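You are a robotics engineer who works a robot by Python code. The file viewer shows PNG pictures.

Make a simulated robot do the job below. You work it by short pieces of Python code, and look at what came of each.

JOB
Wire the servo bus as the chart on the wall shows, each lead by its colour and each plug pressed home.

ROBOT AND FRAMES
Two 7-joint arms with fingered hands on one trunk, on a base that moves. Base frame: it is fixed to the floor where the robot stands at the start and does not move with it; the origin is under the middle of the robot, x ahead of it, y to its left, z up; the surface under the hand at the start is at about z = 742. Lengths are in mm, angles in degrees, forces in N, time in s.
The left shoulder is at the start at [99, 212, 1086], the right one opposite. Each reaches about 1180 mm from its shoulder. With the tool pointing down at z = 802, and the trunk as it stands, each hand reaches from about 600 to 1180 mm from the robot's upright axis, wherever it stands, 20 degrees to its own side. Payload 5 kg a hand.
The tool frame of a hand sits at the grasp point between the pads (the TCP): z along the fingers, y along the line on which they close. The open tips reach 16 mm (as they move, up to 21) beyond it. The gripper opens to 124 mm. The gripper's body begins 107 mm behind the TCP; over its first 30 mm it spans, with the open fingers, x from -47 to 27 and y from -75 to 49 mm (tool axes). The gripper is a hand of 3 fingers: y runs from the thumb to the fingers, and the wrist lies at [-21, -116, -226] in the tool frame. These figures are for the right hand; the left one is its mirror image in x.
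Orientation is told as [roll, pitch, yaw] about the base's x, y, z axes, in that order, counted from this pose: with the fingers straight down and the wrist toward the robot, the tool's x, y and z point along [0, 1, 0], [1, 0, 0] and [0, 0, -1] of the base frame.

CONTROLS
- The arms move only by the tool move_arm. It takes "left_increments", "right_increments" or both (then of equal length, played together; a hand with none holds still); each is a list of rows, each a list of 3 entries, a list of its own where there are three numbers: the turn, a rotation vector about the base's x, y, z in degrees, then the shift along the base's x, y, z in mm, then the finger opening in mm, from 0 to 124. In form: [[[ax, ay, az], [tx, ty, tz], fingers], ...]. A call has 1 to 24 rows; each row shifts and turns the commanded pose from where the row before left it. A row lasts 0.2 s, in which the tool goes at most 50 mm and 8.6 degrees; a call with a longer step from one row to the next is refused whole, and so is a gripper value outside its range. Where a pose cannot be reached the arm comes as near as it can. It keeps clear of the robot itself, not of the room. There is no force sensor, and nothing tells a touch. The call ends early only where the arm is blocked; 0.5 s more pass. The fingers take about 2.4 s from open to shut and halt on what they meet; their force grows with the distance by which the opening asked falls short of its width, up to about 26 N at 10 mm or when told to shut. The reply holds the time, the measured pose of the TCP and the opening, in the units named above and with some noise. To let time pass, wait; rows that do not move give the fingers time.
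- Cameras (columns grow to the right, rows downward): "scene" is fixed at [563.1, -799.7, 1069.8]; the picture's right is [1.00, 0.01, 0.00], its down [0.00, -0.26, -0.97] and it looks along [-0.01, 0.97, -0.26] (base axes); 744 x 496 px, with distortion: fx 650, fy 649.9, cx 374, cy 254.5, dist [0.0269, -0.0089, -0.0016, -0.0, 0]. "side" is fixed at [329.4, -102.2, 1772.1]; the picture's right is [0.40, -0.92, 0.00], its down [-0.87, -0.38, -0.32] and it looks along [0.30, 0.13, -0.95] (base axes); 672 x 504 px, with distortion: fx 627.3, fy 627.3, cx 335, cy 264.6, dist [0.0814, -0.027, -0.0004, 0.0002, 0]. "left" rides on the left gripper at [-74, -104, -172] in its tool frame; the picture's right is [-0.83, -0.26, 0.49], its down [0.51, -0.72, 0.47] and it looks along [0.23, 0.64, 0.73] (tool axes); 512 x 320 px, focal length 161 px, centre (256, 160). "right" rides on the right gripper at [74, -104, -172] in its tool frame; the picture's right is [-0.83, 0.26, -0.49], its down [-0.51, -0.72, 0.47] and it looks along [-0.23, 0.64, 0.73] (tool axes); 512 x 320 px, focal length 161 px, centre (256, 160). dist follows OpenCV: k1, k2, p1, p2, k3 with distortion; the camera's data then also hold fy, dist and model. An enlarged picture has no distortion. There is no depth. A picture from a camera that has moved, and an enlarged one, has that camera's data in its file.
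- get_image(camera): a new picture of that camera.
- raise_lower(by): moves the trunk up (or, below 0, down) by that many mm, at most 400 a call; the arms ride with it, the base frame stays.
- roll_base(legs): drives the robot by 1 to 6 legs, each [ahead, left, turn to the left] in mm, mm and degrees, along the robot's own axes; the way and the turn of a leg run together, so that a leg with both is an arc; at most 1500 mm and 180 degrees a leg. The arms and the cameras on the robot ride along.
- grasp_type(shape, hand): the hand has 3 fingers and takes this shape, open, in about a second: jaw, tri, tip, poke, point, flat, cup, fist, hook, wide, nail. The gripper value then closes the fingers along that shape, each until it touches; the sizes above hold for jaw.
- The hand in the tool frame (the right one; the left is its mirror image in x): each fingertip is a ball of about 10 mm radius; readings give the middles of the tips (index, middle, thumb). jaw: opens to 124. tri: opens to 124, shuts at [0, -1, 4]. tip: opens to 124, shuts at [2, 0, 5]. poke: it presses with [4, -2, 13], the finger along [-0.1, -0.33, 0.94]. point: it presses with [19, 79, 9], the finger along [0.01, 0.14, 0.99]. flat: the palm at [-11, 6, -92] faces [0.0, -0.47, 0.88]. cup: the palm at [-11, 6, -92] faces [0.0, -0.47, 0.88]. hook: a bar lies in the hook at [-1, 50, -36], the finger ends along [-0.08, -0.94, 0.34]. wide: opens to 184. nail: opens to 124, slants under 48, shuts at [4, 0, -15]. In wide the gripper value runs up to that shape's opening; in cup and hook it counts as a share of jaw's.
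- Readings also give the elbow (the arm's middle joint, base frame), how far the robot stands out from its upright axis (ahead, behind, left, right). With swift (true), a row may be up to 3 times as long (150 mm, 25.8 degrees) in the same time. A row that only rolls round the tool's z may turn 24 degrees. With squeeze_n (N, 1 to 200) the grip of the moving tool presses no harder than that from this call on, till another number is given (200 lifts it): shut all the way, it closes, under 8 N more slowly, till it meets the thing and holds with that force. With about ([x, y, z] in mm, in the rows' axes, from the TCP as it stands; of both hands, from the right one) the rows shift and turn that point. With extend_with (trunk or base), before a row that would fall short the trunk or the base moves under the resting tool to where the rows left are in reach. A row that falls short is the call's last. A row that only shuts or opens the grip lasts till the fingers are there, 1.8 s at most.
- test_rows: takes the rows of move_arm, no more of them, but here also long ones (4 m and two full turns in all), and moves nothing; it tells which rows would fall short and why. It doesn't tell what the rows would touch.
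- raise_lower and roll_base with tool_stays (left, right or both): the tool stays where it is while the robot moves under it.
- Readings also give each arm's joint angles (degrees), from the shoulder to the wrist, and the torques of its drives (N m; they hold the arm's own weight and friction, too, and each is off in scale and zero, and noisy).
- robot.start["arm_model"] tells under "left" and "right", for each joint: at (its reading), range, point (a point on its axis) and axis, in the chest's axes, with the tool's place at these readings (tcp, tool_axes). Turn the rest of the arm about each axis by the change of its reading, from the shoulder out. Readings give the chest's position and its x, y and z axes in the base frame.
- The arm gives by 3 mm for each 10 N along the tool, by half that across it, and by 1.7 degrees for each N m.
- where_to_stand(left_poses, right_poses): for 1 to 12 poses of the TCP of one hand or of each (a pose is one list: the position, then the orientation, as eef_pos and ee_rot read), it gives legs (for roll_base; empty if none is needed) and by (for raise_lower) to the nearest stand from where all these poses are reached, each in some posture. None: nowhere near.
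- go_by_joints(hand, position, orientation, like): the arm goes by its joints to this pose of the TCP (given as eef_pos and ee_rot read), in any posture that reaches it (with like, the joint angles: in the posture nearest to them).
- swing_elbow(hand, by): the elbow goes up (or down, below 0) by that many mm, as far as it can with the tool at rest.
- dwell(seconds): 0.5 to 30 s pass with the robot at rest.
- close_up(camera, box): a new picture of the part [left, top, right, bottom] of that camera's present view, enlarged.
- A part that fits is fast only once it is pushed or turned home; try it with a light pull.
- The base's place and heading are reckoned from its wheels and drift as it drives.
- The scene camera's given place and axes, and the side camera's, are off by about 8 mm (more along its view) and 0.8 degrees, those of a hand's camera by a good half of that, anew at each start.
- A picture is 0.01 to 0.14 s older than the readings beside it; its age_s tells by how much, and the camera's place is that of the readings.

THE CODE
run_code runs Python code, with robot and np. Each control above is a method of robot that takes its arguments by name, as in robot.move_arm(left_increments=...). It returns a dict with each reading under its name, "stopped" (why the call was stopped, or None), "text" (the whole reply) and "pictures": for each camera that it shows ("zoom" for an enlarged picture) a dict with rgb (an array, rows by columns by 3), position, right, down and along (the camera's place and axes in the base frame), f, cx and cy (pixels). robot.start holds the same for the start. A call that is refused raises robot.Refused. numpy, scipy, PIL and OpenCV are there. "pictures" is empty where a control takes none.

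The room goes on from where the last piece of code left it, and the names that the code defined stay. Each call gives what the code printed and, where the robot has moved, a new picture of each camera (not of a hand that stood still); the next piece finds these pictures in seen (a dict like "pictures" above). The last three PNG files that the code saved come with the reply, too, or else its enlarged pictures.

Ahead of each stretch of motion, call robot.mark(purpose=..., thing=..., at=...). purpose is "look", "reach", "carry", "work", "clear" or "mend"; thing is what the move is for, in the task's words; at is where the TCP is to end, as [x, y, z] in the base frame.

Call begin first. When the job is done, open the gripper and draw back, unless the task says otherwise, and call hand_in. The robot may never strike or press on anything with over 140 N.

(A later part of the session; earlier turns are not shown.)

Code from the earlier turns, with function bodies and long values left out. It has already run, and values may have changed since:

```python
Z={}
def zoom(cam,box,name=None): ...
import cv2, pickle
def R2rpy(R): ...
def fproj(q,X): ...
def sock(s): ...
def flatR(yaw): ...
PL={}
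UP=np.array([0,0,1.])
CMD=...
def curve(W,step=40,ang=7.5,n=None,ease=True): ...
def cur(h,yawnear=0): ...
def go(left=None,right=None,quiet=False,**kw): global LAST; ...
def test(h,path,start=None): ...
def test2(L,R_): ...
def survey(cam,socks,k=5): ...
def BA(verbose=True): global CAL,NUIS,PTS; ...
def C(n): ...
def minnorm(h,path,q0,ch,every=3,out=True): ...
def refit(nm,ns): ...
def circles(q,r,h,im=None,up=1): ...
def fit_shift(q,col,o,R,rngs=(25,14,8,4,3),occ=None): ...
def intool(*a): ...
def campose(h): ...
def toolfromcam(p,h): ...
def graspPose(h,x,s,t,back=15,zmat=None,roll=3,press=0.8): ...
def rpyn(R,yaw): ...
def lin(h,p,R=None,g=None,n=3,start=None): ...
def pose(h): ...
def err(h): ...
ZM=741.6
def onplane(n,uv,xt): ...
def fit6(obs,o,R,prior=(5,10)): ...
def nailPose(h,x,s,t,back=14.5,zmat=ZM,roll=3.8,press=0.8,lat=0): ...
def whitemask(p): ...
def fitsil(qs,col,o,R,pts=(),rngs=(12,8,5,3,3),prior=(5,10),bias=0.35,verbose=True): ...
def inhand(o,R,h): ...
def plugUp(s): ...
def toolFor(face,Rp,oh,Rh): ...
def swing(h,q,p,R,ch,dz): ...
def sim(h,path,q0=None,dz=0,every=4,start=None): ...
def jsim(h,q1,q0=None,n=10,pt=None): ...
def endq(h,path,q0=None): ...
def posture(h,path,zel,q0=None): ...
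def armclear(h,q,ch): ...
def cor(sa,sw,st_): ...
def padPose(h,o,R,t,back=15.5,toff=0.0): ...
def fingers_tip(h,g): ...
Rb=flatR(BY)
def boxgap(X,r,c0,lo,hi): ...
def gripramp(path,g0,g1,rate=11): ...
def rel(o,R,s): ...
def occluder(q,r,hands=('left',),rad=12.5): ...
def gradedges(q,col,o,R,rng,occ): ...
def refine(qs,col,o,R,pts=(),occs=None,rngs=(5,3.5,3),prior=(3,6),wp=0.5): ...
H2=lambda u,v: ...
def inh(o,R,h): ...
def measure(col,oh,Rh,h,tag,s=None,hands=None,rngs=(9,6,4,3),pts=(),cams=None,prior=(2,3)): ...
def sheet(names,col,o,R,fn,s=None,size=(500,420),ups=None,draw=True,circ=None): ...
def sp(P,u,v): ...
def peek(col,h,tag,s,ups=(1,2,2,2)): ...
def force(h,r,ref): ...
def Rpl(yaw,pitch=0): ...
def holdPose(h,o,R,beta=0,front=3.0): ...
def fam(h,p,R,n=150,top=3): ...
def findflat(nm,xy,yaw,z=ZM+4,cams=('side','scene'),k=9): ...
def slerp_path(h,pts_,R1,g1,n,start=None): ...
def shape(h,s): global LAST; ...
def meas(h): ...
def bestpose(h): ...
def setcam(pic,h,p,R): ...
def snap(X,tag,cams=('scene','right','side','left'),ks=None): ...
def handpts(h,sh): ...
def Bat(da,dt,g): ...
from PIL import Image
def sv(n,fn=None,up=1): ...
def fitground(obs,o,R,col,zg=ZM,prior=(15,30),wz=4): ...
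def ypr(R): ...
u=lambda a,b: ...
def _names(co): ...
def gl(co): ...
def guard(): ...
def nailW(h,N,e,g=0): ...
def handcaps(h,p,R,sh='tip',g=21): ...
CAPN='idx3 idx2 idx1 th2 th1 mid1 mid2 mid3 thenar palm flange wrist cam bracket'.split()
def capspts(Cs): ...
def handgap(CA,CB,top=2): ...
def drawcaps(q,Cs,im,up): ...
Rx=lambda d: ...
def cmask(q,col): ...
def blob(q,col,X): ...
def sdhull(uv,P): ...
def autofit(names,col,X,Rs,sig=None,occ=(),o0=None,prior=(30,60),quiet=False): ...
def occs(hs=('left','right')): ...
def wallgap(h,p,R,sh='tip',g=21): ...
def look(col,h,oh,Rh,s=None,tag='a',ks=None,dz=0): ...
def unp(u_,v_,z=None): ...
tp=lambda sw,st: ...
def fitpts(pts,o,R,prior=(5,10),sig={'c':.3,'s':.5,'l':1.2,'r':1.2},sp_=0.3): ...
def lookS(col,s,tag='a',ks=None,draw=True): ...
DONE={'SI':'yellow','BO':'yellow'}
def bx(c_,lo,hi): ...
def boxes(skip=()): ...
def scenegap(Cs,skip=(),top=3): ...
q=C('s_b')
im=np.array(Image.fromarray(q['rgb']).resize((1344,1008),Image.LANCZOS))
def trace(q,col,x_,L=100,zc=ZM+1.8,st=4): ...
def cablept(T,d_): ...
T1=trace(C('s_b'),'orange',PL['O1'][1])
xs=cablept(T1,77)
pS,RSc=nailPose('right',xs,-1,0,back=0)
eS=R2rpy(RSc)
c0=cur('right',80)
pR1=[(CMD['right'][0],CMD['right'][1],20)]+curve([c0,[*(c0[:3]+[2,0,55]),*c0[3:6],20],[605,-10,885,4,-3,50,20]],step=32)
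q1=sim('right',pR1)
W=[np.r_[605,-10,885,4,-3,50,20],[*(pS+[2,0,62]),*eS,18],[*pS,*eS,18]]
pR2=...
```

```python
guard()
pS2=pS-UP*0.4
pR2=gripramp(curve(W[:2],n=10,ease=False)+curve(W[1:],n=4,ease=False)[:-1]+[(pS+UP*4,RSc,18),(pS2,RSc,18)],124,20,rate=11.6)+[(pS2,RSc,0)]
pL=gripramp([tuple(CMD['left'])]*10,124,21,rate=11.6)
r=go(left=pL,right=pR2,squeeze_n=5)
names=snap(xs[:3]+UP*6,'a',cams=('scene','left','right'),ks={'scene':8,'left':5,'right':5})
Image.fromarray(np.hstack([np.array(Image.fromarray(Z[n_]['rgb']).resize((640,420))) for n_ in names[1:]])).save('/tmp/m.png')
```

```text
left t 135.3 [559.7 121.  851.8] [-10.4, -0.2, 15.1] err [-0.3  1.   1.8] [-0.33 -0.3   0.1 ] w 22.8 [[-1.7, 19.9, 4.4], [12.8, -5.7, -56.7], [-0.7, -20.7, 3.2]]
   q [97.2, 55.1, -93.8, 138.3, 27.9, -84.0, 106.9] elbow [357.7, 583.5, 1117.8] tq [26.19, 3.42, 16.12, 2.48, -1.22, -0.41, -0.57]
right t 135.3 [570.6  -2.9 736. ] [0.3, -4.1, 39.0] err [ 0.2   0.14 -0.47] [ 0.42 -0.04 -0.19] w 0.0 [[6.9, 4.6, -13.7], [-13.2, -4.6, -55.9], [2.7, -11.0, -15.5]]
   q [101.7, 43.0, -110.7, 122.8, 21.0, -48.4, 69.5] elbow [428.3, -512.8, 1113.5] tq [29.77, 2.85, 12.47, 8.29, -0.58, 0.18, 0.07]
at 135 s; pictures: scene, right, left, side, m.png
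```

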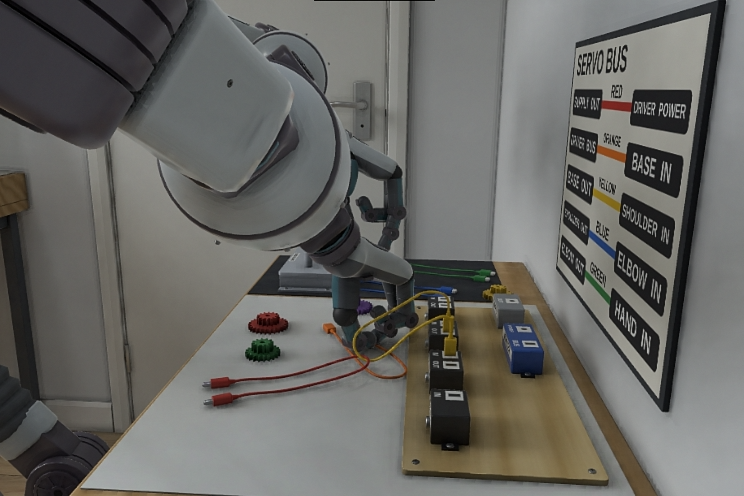

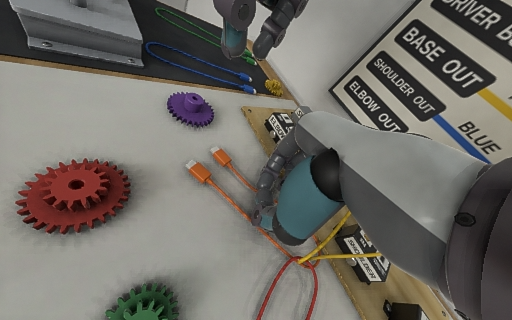

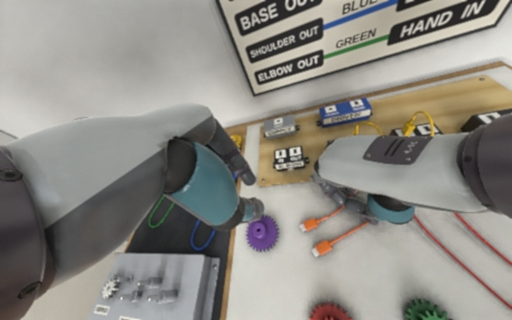

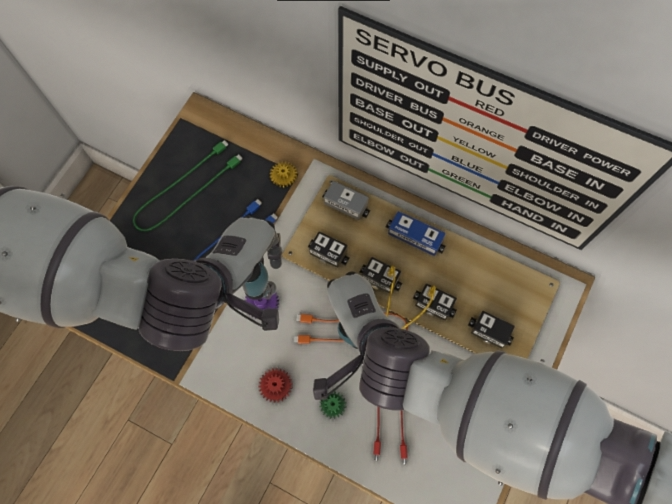

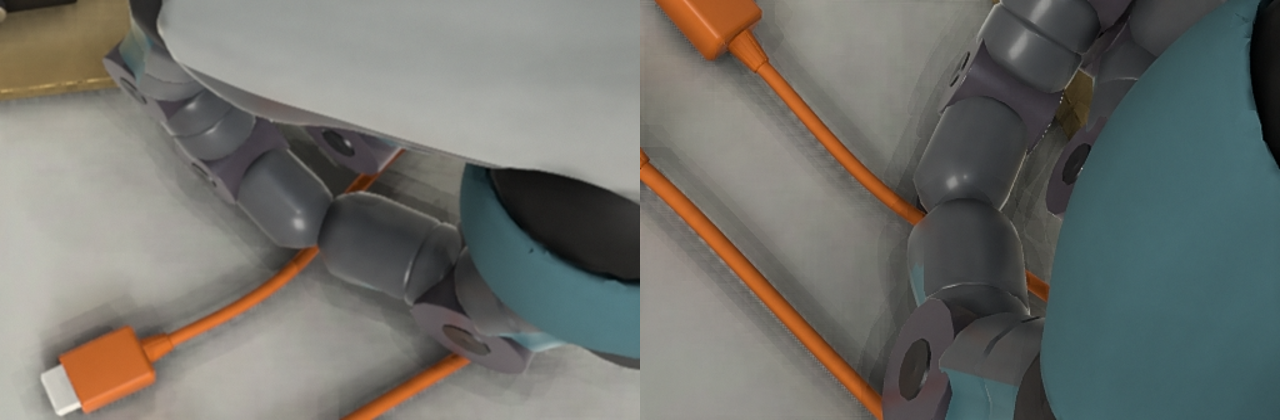

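```python
guard()
c0=cur('right',40)
W=[c0,nailW('right',[566,0,ZM+30],[2,-3.8,36]),nailW('right',[562,14,ZM+68],[22,-3,20]),nailW('right',[560,26,ZM+84],[50,-2,5])]
pR=lin('right',CMD['right'][0]+UP*14,n=2); W[0]=c0+[0,0,14,0,0,0,0]; pR+=curve(W,step=16,ang=6)
print(len(pR),test('right',pR)); sim('right',pR)
CA=handcaps('left',*CMD['left'][:2]); print([handgap(handcaps('right',p_,R_,'nail',0),CA,1)[0][0] for p_,R_,g_ in pR]); print([scenegap(handcaps('right',p_,R_,'nail',0),top=1)[0][0] for p_,R_,g_ in pR])
```

```text
14 every row is in reach
right fingertips at the last pose, as now bent (base frame): [[567.0, 21.0, 834.0], [561.0, -25.0, 845.0], [551.0, 15.0, 831.0]]
0 [570.  -3. 743.] [ 102.   43. -111.  123.   22.  -49.   69.] elb [ 431. -513. 1119.] wr [ 483. -102.  961.] (141, 261)
4 [568.   2. 785.] [ 103.   45. -106.  126.   26.  -51.   77.] elb [ 420. -528. 1126.] wr [ 482. -108.  998.] (172, 265)
8 [564.  15. 809.] [ 95.  50. -99. 127.  25. -43.  92.] elb [ 380. -557. 1097.] wr [ 479. -137.  994.] (170, 280)
12 [562.  26. 820.] [ 80.  54. -87. 127.  12. -32. 112.] elb [ 320. -578. 1041.] wr [ 461. -167.  952.] (139, 304)
13 [562.  27. 820.] [ 77.  54. -86. 126.   9. -31. 114.] elb [ 311. -578. 1032.] wr [ 458. -170.  944.] (131, 306)
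worst (table, wall, joint) [131. 260.  17.]
[74, 74, 74, 77, 67, 58, 54, 54, 58, 64, 71, 79, 78, 78]
[8, 10, 15, 25, 33, 38, 42, 45, 46, 47, 47, 46, 45, 44]
at 135 s; pictures: scene, side
```

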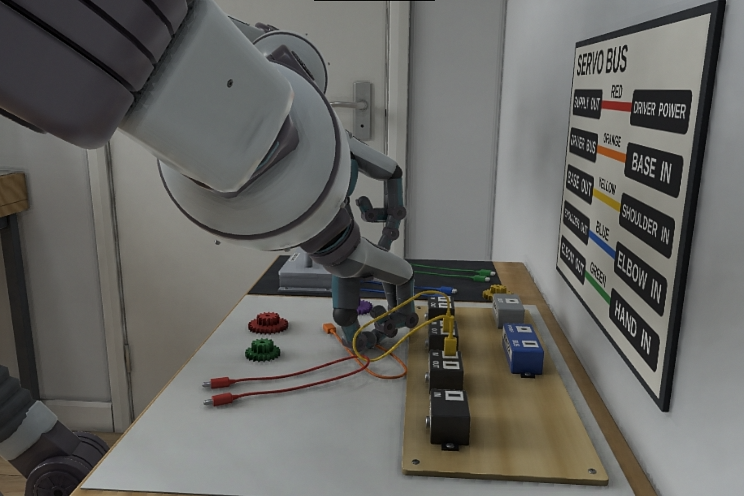

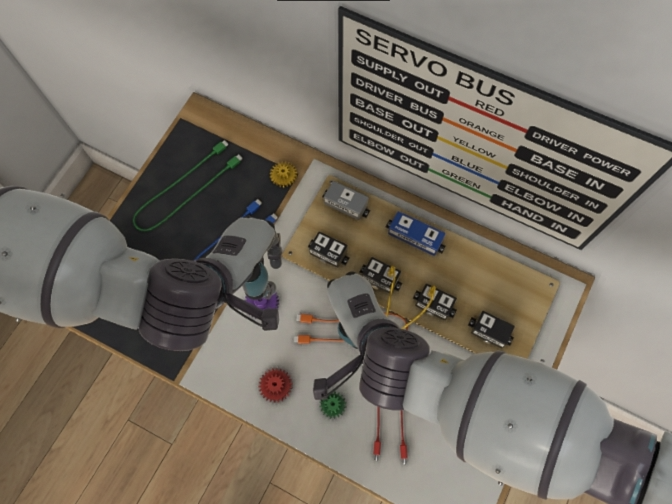

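```python
guard()
robot.mark(purpose='carry',thing='orange lead',at=pR[-1][0].round().tolist())
r=go(right=pR)
X0=np.array([555,78,805.])
names=snap(X0,'a',cams=('scene','right','side','left'),ks={'scene':7,'side':6,'left':5,'right':5})
def quad(names,fn='/tmp/m.png',size=(600,400)):
    ims=[np.array(Image.fromarray(Z[n_]['rgb']).resize(size,Image.LANCZOS)) for n_ in names]
    if len(ims)%2: ims.append(ims[0]*0)
    Image.fromarray(np.vstack([np.hstack(ims[i:i+2]) for i in range(0,len(ims),2)])).save(fn)
quad(names)
```

```text
right t 138.7 [560.9  26.3 820. ] [50.0, -2.1, 4.7] err [-0.75 -0.28  0.06] [ 0.01 -0.1  -0.3 ] w 0.0 [[6.9, 4.6, -13.7], [-12.2, -3.7, -67.9], [2.7, -11.0, -15.5]]
   q [77.0, 54.1, -85.2, 126.3, 9.1, -31.2, 114.3] elbow [308.8, -578.8, 1027.9] tq [24.51, 9.19, 13.6, 11.91, -0.86, 0.7, 0.12]
at 139 s; pictures: scene, right, side, m.png
```

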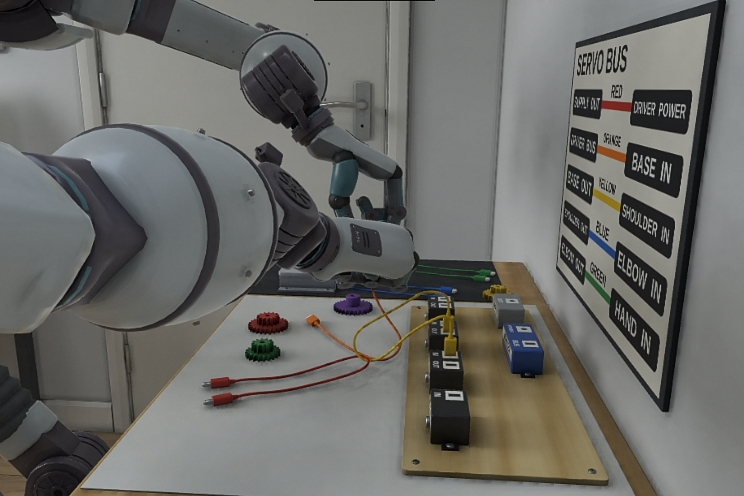

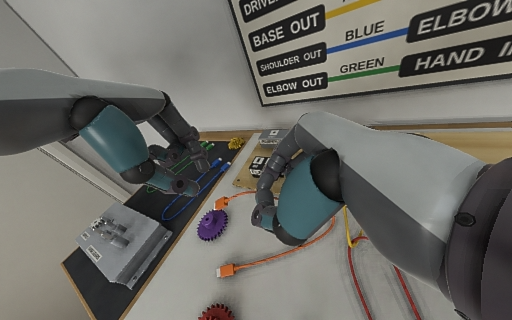

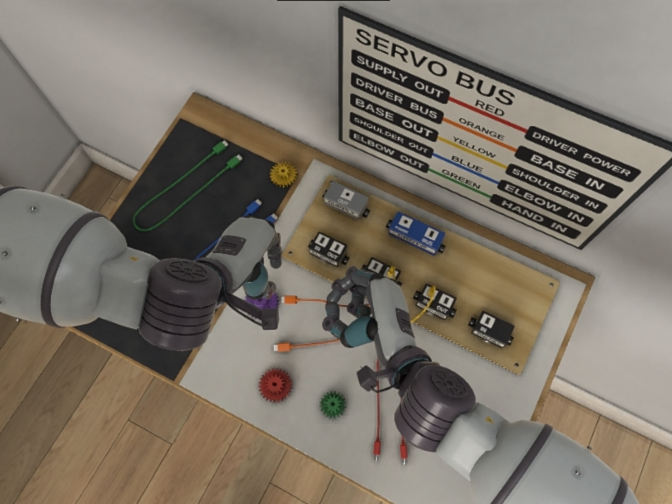

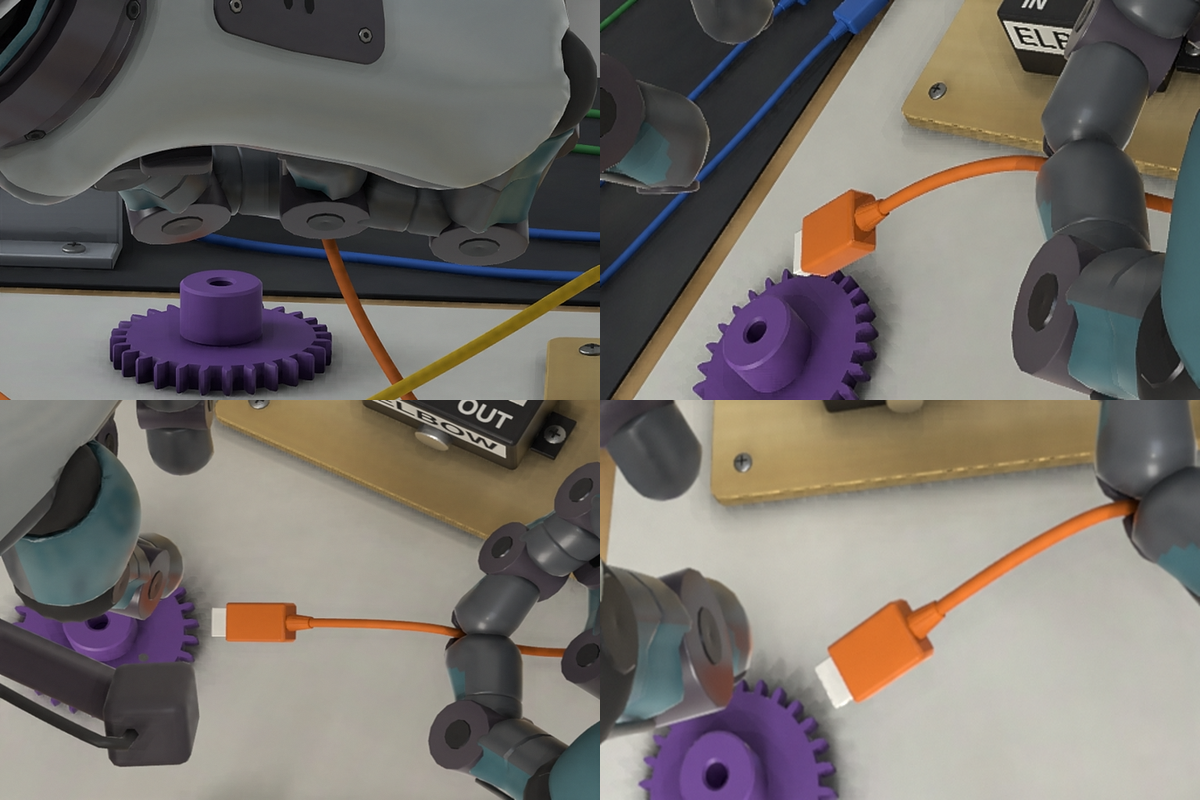

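```python
guard()
X0=np.array([540,88,815.])
names=snap(X0,'a',cams=('right','side','left'),ks={'scene':9,'side':8,'left':6,'right':6})
oP,RP=autofit(names,'orange',X0,[Rpl(110,25)]); sheet(names,'orange',oP,RP,'/tmp/m.png',size=(600,400),ups=(2,2,2))
CB=handcaps('right',*CMD['right'][:2],'nail',0)
for t in(35,45,55,65):
    p_,R_=padPose('left',oP,RP,t); print(t,p_.round(0),R2rpy(R_).round(0),handgap(handcaps('left',p_,R_),CB,3))
```

```text
fit [539.08  92.09 809.85] [105.6  25.5 -16. ] cost [np.float64(4.4)] n [('r_a', 81), ('s_a', 80), ('l_a', 84)] shifts [-0.9  0.6  0.1 -0.1  0.1 -0. ] sd [0.7 0.6 1.8 1.  1.3 0.6]
35 [542.  78. 821.] [  9. -14.  23.] [(3, 'cam', 'cam'), (3, 'cam', 'bracket'), (12, 'bracket', 'cam')]
45 [543.  78. 821.] [ 19. -14.  23.] [(-21, 'wrist', 'cam'), (-12, 'cam', 'flange'), (-10, 'cam', 'wrist')]
55 [543.  77. 821.] [ 29. -14.  23.] [(-55, 'wrist', 'cam'), (-41, 'cam', 'flange'), (-39, 'wrist', 'bracket')]
65 [543.  76. 821.] [ 39. -14.  23.] [(-49, 'wrist', 'bracket'), (-47, 'wrist', 'cam'), (-47, 'wrist', 'wrist')]
at 139 s; pictures: m.png
```

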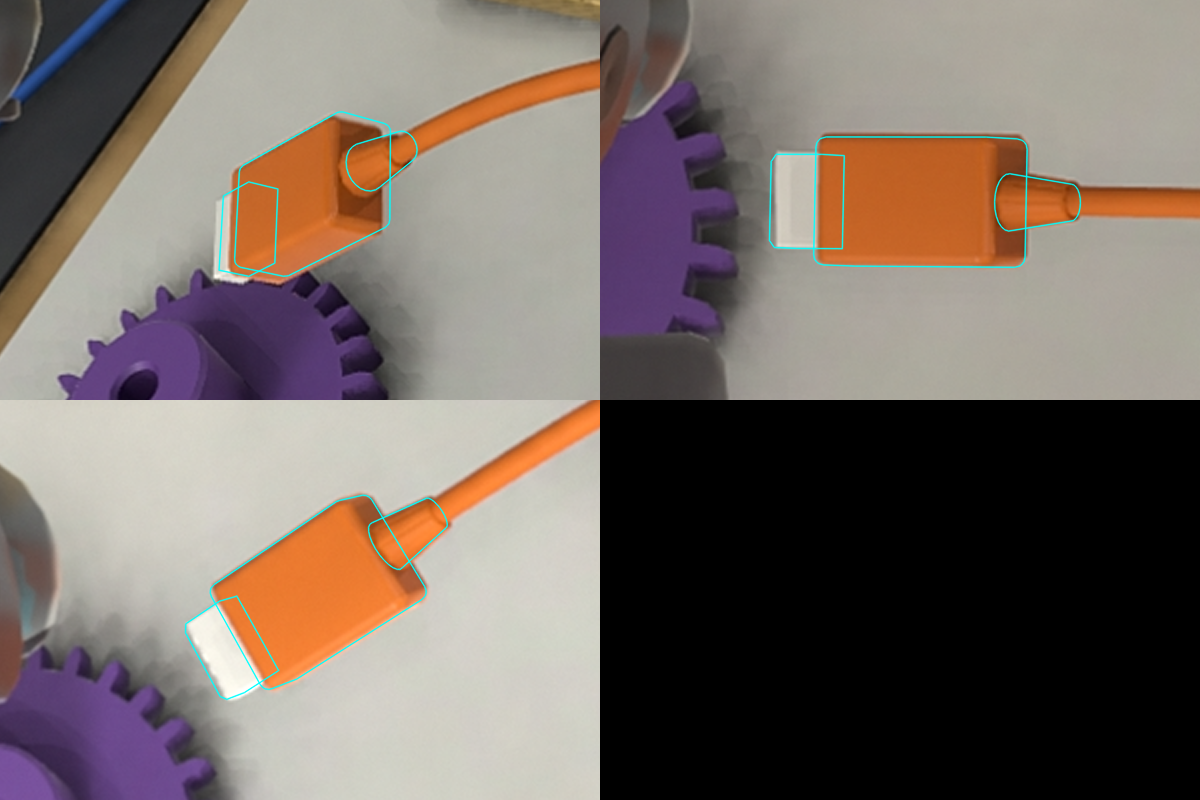

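```python
guard()
pB_,RB_,_=CMD['right']; N=pB_+RB_@np.array([4.1,-1.5,-4])
for ang in(-60,-45,-30,0,30,45,60):
    Rn=RB_@Rx(ang); pn=N-Rn@np.array([4.1,-1.5,-4]); Cb=handcaps('right',pn,Rn,'nail',0)
    print(ang,R2rpy(Rn).round(0),scenegap(Cb,top=1),[(t,handgap(handcaps('left',*padPose('left',oP,RP@Rx(8),t)),Cb,1)[0]) for t in(45,55,65)])
    pth=curve([cur('right',0),np.r_[pn,R2rpy(Rn),0]]) if ang else None
    if pth: print('   ',test('right',pth)[:110].split('\n')[0])
```

```text
-60 [ 69. -35. -49.] [(19, 'ggear', 'flange')] [(45, (8, 'th1', 'th1')), (55, (3, 'th1', 'th1')), (65, (-4, 'thenar', 'idx1'))]
    every row is in reach
-45 [ 61. -29. -33.] [(39, 'ggear', 'flange')] [(45, (10, 'th1', 'th1')), (55, (4, 'thenar', 'thenar')), (65, (-4, 'thenar', 'thenar'))]
    every row is in reach
-30 [ 55. -21. -19.] [(61, 'bBO', 'mid1')] [(45, (11, 'thenar', 'thenar')), (55, (2, 'thenar', 'thenar')), (65, (-8, 'thenar', 'thenar'))]
    every row is in reach
0 [50. -2.  5.] [(44, 'B', 'mid1')] [(45, (-13, 'wrist', 'cam')), (55, (-51, 'wrist', 'cam')), (65, (-64, 'wrist', 'cam'))]
30 [53. 17. 29.] [(27, 'B', 'mid1')] [(45, (25, 'idx2', 'idx2')), (55, (17, 'thenar', 'th1')), (65, (6, 'thenar', 'th1'))]
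    every row is in reach
45 [58. 25. 42.] [(22, 'E', 'mid1')] [(45, (22, 'idx2', 'idx2')), (55, (18, 'idx2', 'idx2')), (65, (12, 'thenar', 'th1'))]
    every row is in reach
60 [65. 33. 57.] [(14, 'E', 'mid1')] [(45, (18, 'idx2', 'idx2')), (55, (15, 'idx2', 'idx2')), (65, (11, 'idx2', 'idx2'))]
    every row is in reach
at 139 s; pictures: scene, side
```

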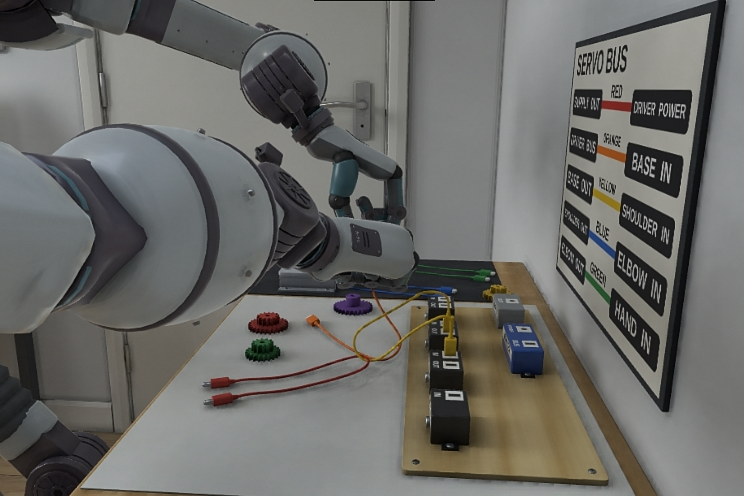

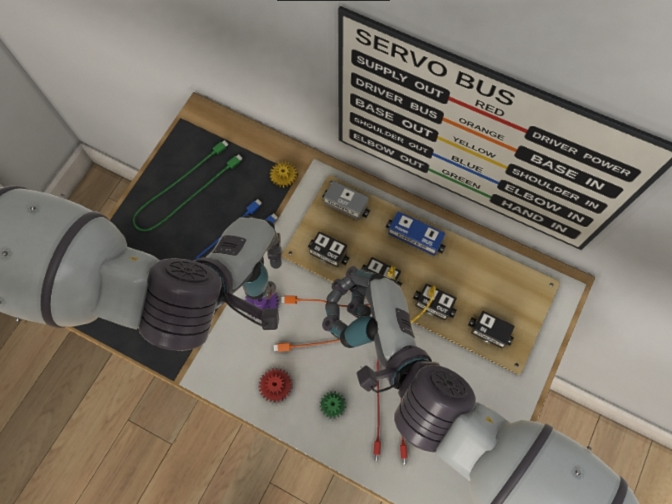

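```python
guard()
Rn=RB_@Rx(38); pn=N+UP*10-Rn@np.array([4.1,-1.5,-4])
pR=curve([cur('right',0),np.r_[pn,R2rpy(Rn),0]])
hovA=np.array([545,104,868.]); pL=curve([cur('left',0),[*hovA,16,-5,19,21]],ang=6)
print(len(pL),len(pR),test2(pL,pR).split('\n')[0]); sim('right',pR); sim('left',pL)
print(handgap(handcaps('left',*pL[-1][:2]),handcaps('right',pn,Rn,'nail',0)),scenegap(handcaps('right',pn,Rn,'nail',0)))
p_,R_=padPose('left',oP+UP*10,RP@Rx(8),62); print(test('left',curve([np.r_[hovA,16,-5,19,21],np.r_[p_,R2rpy(R_),21]]),start=pL[-1]).split('\n')[0]); sim('left',pL+curve([np.r_[hovA,16,-5,19,21],np.r_[p_,R2rpy(R_),21]]))
```

```text
6 7 every row is in reach
0 [561.  27. 821.] [ 82.  54. -89. 125.  16. -27. 111.] elb [ 324. -580. 1050.] wr [ 473. -175.  948.] (135, 291)
4 no IK
0 [558. 118. 852.] [ 98.  53. -94. 138.  29. -89. 106.] elb [ 373.  570. 1120.] wr [ 432.  133. 1072.] (203, 351)
4 [546. 105. 866.] [ 103.   37.  -98.  134.   36. -115.  106.] elb [ 462.  472. 1121.] wr [ 431.   32. 1081.] (209, 309)
5 no IK
[(62, 'idx3', 'idx2'), (63, 'idx2', 'idx2')] [(34, 'B', 'mid1'), (35, 'E', 'mid1'), (36, 'bBO', 'mid1')]
every row is in reach
0 [558. 118. 852.] [ 98.  53. -94. 138.  29. -89. 106.] elb [ 373.  570. 1120.] wr [ 432.  133. 1072.] (203, 351)
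4 [546. 105. 866.] [ 103.   37.  -98.  134.   36. -115.  106.] elb [ 462.  472. 1121.] wr [ 431.   32. 1081.] (209, 309)
5 no IK
at 139 s; pictures: scene, side
```

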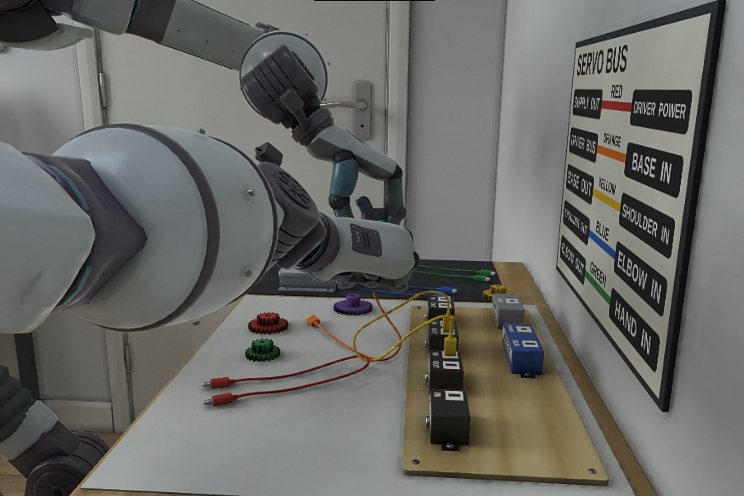

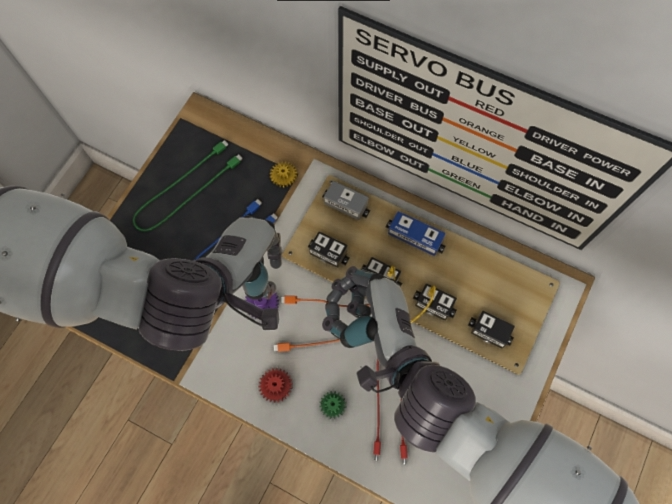

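```python
guard()
robot.mark(purpose='reach',thing='orange plug',at=hovA.tolist())
r=go(left=pL,right=pR)
X0=oP+UP*10-RP[:,0]*10
names=snap(X0,'a',cams=('scene','right','side','left'),ks={'scene':9,'side':7,'left':5,'right':5}); quad(names)
```

```text
left t 141.2 [544.3 104.2 868.1] [15.8, -5.1, 18.8] err [-0.7  0.2  0.1] [-0.16 -0.16 -0.22] w 22.8 [[-1.7, 19.9, 4.4], [12.8, -5.7, -56.7], [-0.7, -20.7, 3.2]]
   q [107.7, 34.9, -102.4, 133.6, 39.7, -115.4, 109.7] elbow [478.1, 456.6, 1146.4] tq [32.44, -1.68, 16.19, 0.9, -0.93, -1.34, -0.53]
right t 141.2 [557.6  26.7 828.7] [55.6, 21.5, 35.4] err [-1.28  0.31 -1.1 ] [ 0.19  0.02 -0.14] w 0.0 [[6.9, 4.6, -13.7], [-12.2, -3.7, -67.9], [2.7, -11.0, -15.5]]
   q [133.7, 29.4, -146.9, 107.7, 24.2, 19.5, 137.3] elbow [492.8, -429.5, 1312.4] tq [36.17, -2.0, 11.38, 0.02, 0.32, 0.67, -0.14]
at 142 s; pictures: scene, right, left, side, m.png
```

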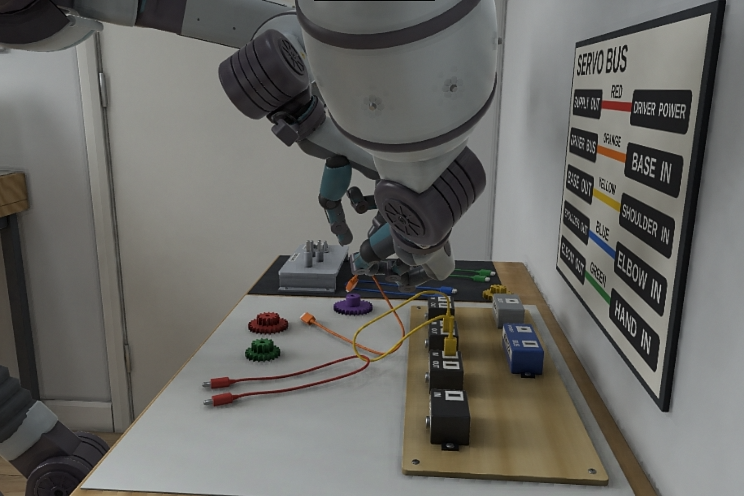

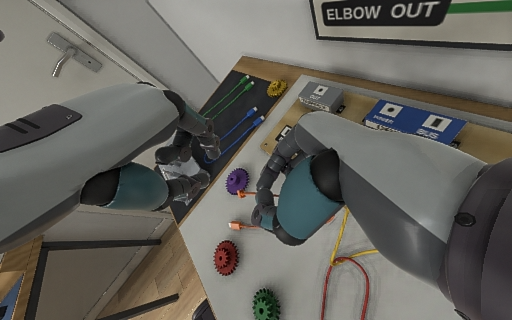

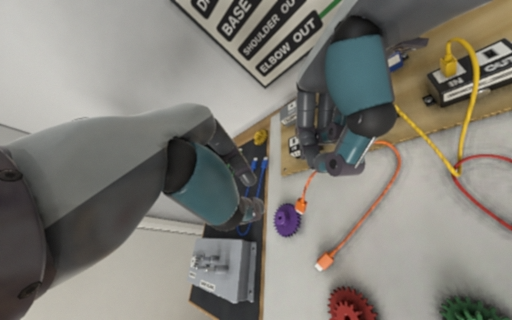

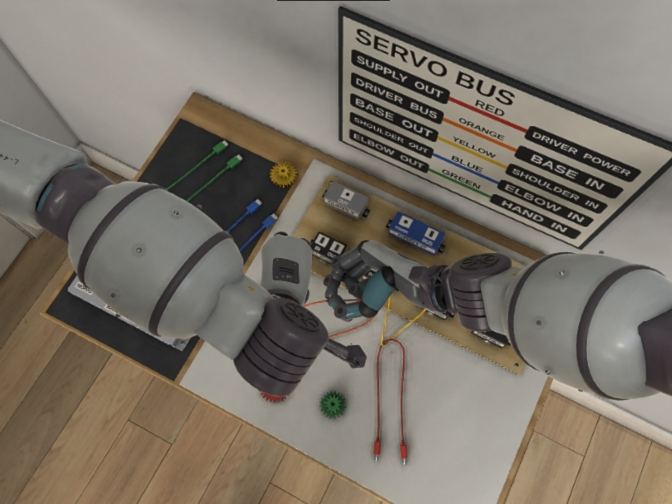

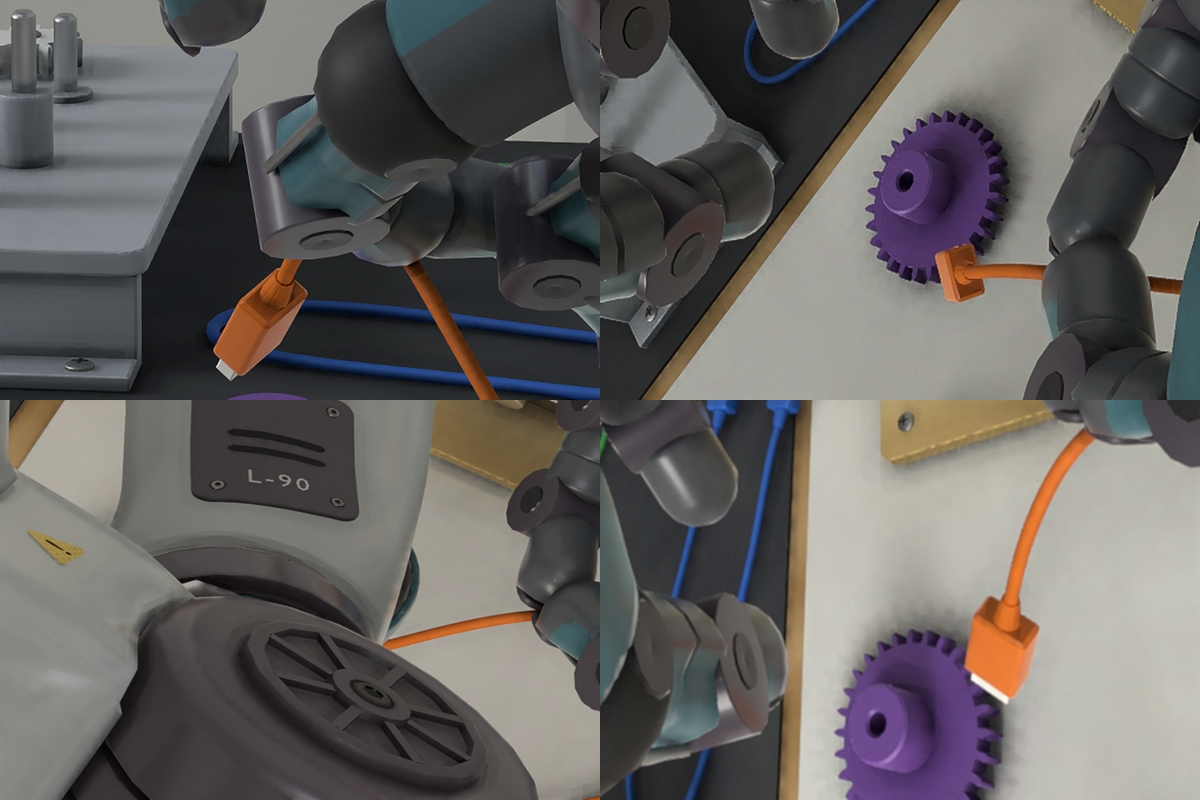

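```python
guard()
use=[names[0],names[1],names[3]]
oP,RP=autofit(use,'orange',X0-UP*8,[Rpl(110,35),Rpl(110,35)@Rx(40)]); sheet(use,'orange',oP,RP,'/tmp/m.png',size=(600,400),ups=(1,2,2))
CB=handcaps('right',*CMD['right'][:2],'nail',0)
for dl in(0,-10,-20):
  for t in(55,62,68):
    p_,R_=padPose('left',oP,RP@Rx(dl),t); print(dl,t,p_.round(0),R2rpy(R_).round(0),handgap(handcaps('left',p_,R_),CB,3))
```

```text
fit [530.78  79.39 795.68] [114.4  44.7 -35.2] cost [np.float64(34.2), np.float64(217.9)] n [('c_a', 74), ('r_a', 131), ('l_a', 98)] shifts [ 0.  -0.2  1.6  1.   0.6  0.4] sd [0.4 1.3 0.7 0.6 0.7 0.7]
0 55 [534.  69. 811.] [  5. -24.  51.] [(15, 'thenar', 'th1'), (19, 'thenar', 'th2'), (23, 'th1', 'th1')]
0 62 [535.  68. 811.] [ 12. -24.  51.] [(7, 'thenar', 'th1'), (10, 'thenar', 'th2'), (16, 'th1', 'th1')]
0 68 [535.  68. 811.] [ 18. -24.  51.] [(-1, 'thenar', 'th1'), (3, 'thenar', 'th2'), (10, 'th1', 'th1')]
-10 55 [534.  68. 811.] [  0. -30.  60.] [(12, 'thenar', 'th1'), (16, 'thenar', 'th2'), (20, 'th1', 'th1')]
-10 62 [534.  68. 811.] [  7. -30.  60.] [(3, 'thenar', 'th1'), (7, 'thenar', 'th2'), (13, 'th1', 'th1')]
-10 68 [535.  68. 811.] [ 13. -30.  60.] [(-4, 'thenar', 'th1'), (0, 'thenar', 'th2'), (7, 'th1', 'th1')]
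-20 55 [533.  68. 811.] [ -5. -36.  70.] [(9, 'thenar', 'th1'), (13, 'thenar', 'th2'), (18, 'th1', 'th1')]
-20 62 [534.  67. 811.] [  2. -36.  70.] [(1, 'thenar', 'th1'), (4, 'thenar', 'th2'), (11, 'th1', 'th1')]
-20 68 [534.  67. 811.] [  8. -36.  70.] [(-7, 'thenar', 'th1'), (-3, 'thenar', 'th2'), (5, 'thenar', 'thenar')]
at 142 s; pictures: m.png
```

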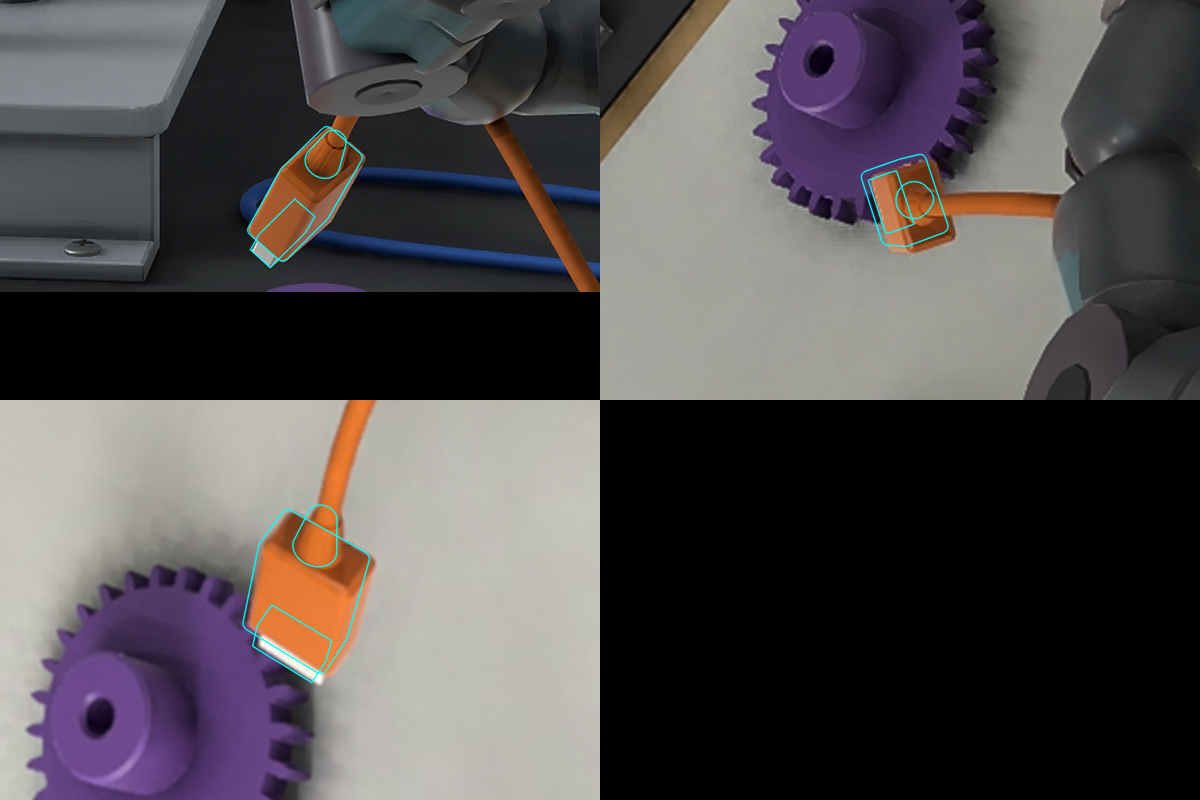

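```python
guard()
def approach(h,oP,RP,t,dl=0,g=21,back=15.5,lead=22,step=14):
    pA,RA=padPose(h,oP,RP@Rx(dl),t,back=back); c0=cur(h,0); eA=rpyn(RA,c0[5])
    pre=pA+RP[:,2]*lead*0.8-RA[:,2]*lead*0.4
    return curve([c0,[*pre,*(eA*.85+c0[3:6]*.15),g],[*pA,*eA,g]],step=step,ang=6.5),pA,RA
for t,dl in((58,5),(62,5)):
    pL,pA,RA=approach('left',oP,RP,t,dl); print(t,dl,len(pL),R2rpy(RA).round(0),test('left',pL).split('\n')[0],min(handgap(handcaps('left',p_,R_),CB,1) for p_,R_,g_ in pL)); sim('left',pL)
    oh,Rh=(oP-pA)@RA,RA.T@RP; pp,RR=toolFor(sock('BI'),plugUp(-1),oh,Rh); print(pp.round(0),R2rpy(RR).round(0),scenegap(handcaps('left',pp,RR,'tip',10)))
```

```text
58 5 8 [  9. -21.  47.] every row is in reach [(14, 'thenar', 'th1')]
0 no IK
[659. -12. 797.] [-32.   0.  -9.] [(5, 'B', 'th2'), (13, 'pBO', 'idx3'), (16, 'Bk', 'th2')]
62 5 8 [ 13. -21.  47.] every row is in reach [(9, 'thenar', 'th1')]
0 no IK
[659. -12. 797.] [-28.   0.  -9.] [(6, 'B', 'th2'), (13, 'pBO', 'idx3'), (16, 'bBO', 'idx3')]
at 142 s; pictures: scene, side
```

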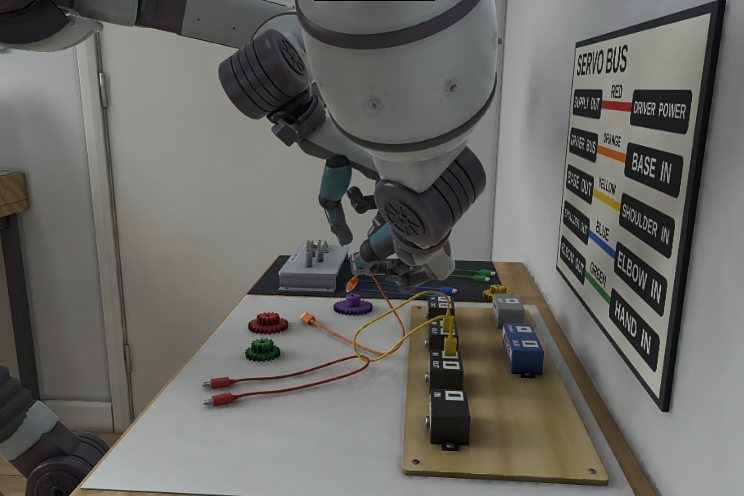

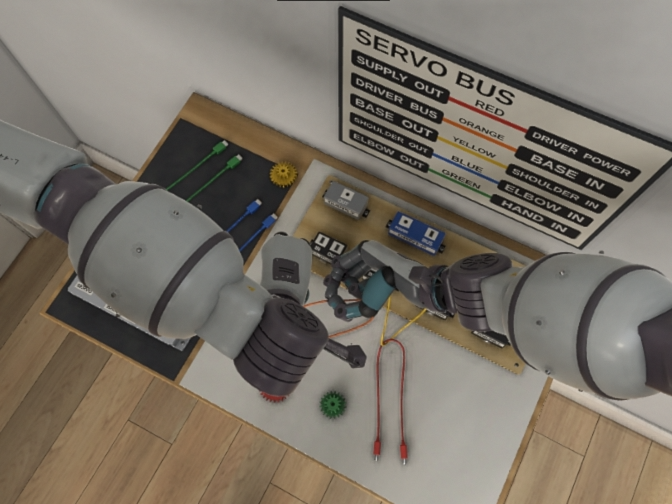

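```python
guard()
pL,pA,RA=approach('left',oP,RP,60,4,g=22)
robot.mark(purpose='reach',thing='orange plug',at=pA.round().tolist())
r=go(left=pL)
names=snap(oP-RP[:,0]*10,'a',cams=('scene','right','side','left'),ks={'scene':10,'side':7,'left':7,'right':7})
sheet(names,'orange',oP,RP,'/tmp/m.png',size=(600,480),ups=(1,2,2,2))
```

```text
left t 144.2 [535.1  68.5 811.5] [10.9, -21.7, 47.7] err [0.56 0.13 0.4 ] [ 0.07 -0.02  0.23] w 22.8 [[-1.7, 19.9, 4.4], [12.8, -5.7, -56.7], [-0.7, -20.7, 3.2]]
   q [120.6, 7.9, -128.5, 119.7, 65.9, -115.3, 163.0] elbow [548.7, 250.2, 1235.0] tq [36.27, -1.56, 14.38, -0.52, -0.31, -2.42, -0.49]
at 144 s; pictures: scene, left, side, m.png
```

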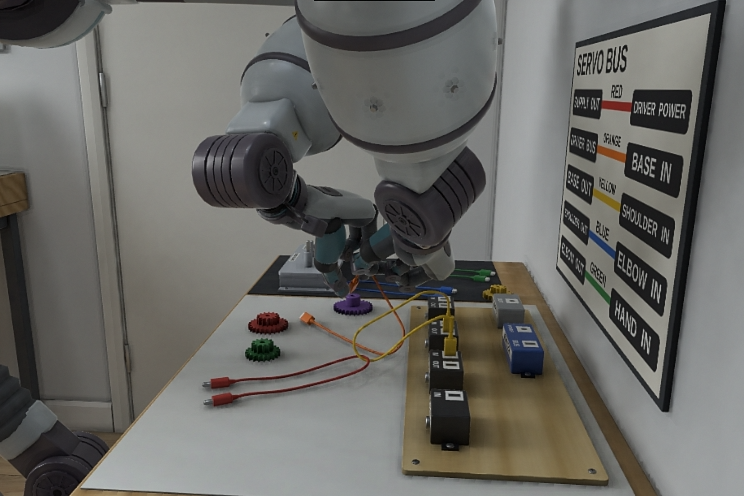

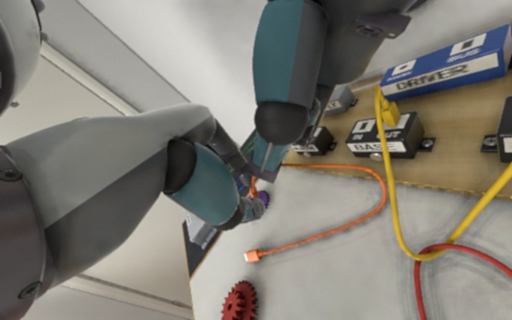

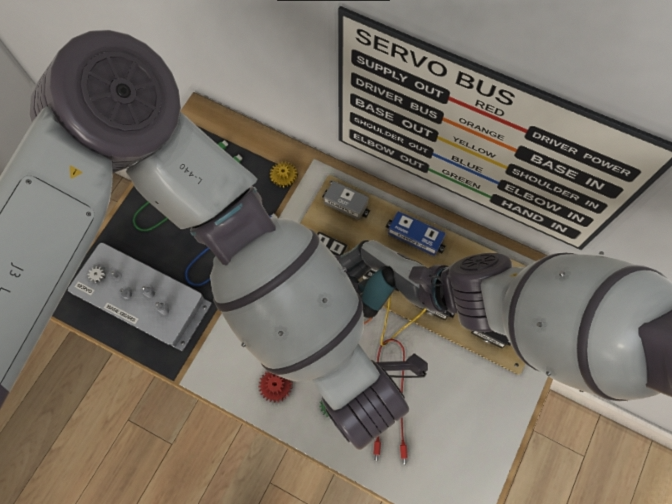

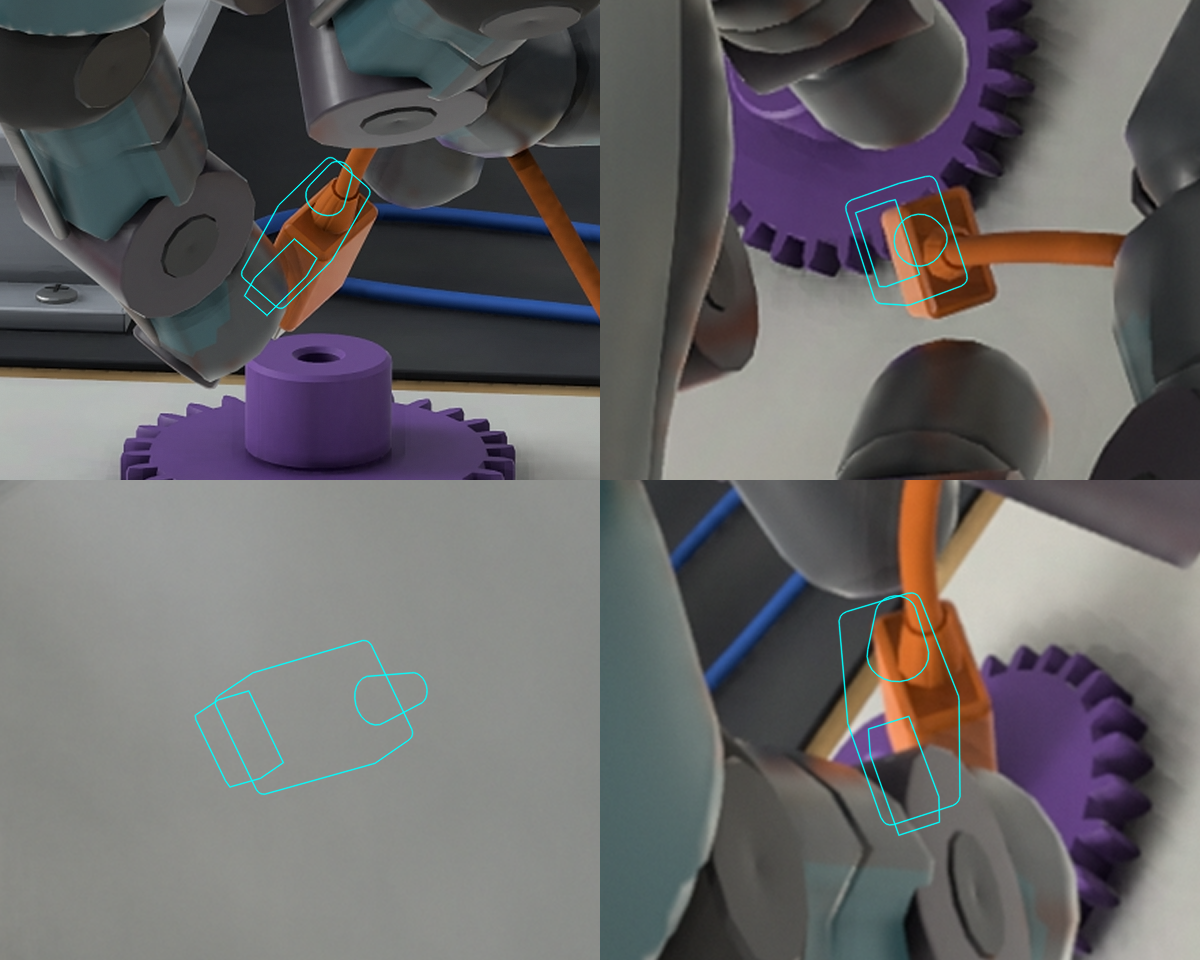

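```python
guard()
use=[names[0],names[1],names[3]]
oQ,RQ=autofit(use,'orange',oP-RP[:,0]*10+[1,-2,-3],[RP],o0=oP+[1.5,-2,-3.5],occ=occs(),prior=(5,8))
sheet(use,'orange',oQ,RQ,'/tmp/m.png',size=(600,400),ups=(1,2,2)); inhand(oQ,RQ,'left')
p2,R2_=padPose('left',oQ,RQ@Rx(4),60); print(p2-pA,R2rpy(R2_),R2rpy(RA),handgap(handcaps('left',p2,RA),CB))
```

```text
fit [531.08  78.05 793.38] [116.6  44.9 -33.6] cost [np.float64(53.0)] n [('c_a', 70), ('r_a', 86), ('l_a', 97)] shifts [ 0.1 -0.1  1.2  0.8  0.4 -0.5] sd [0.5 2.  0.8 1.4 1.1 1.1]
in hand: face [ 5.49 -2.08 19.63] axis [ 0.51 -0.03  0.86] w [-0.07 -1.    0.01] t_eff 59.4
[ 0.77 -1.08 -2.24] [ 11.15 -20.47  48.45] [ 10.87 -21.64  47.48] [(10, 'thenar', 'th1'), (13, 'thenar', 'th2')]
at 144 s; pictures: m.png
```

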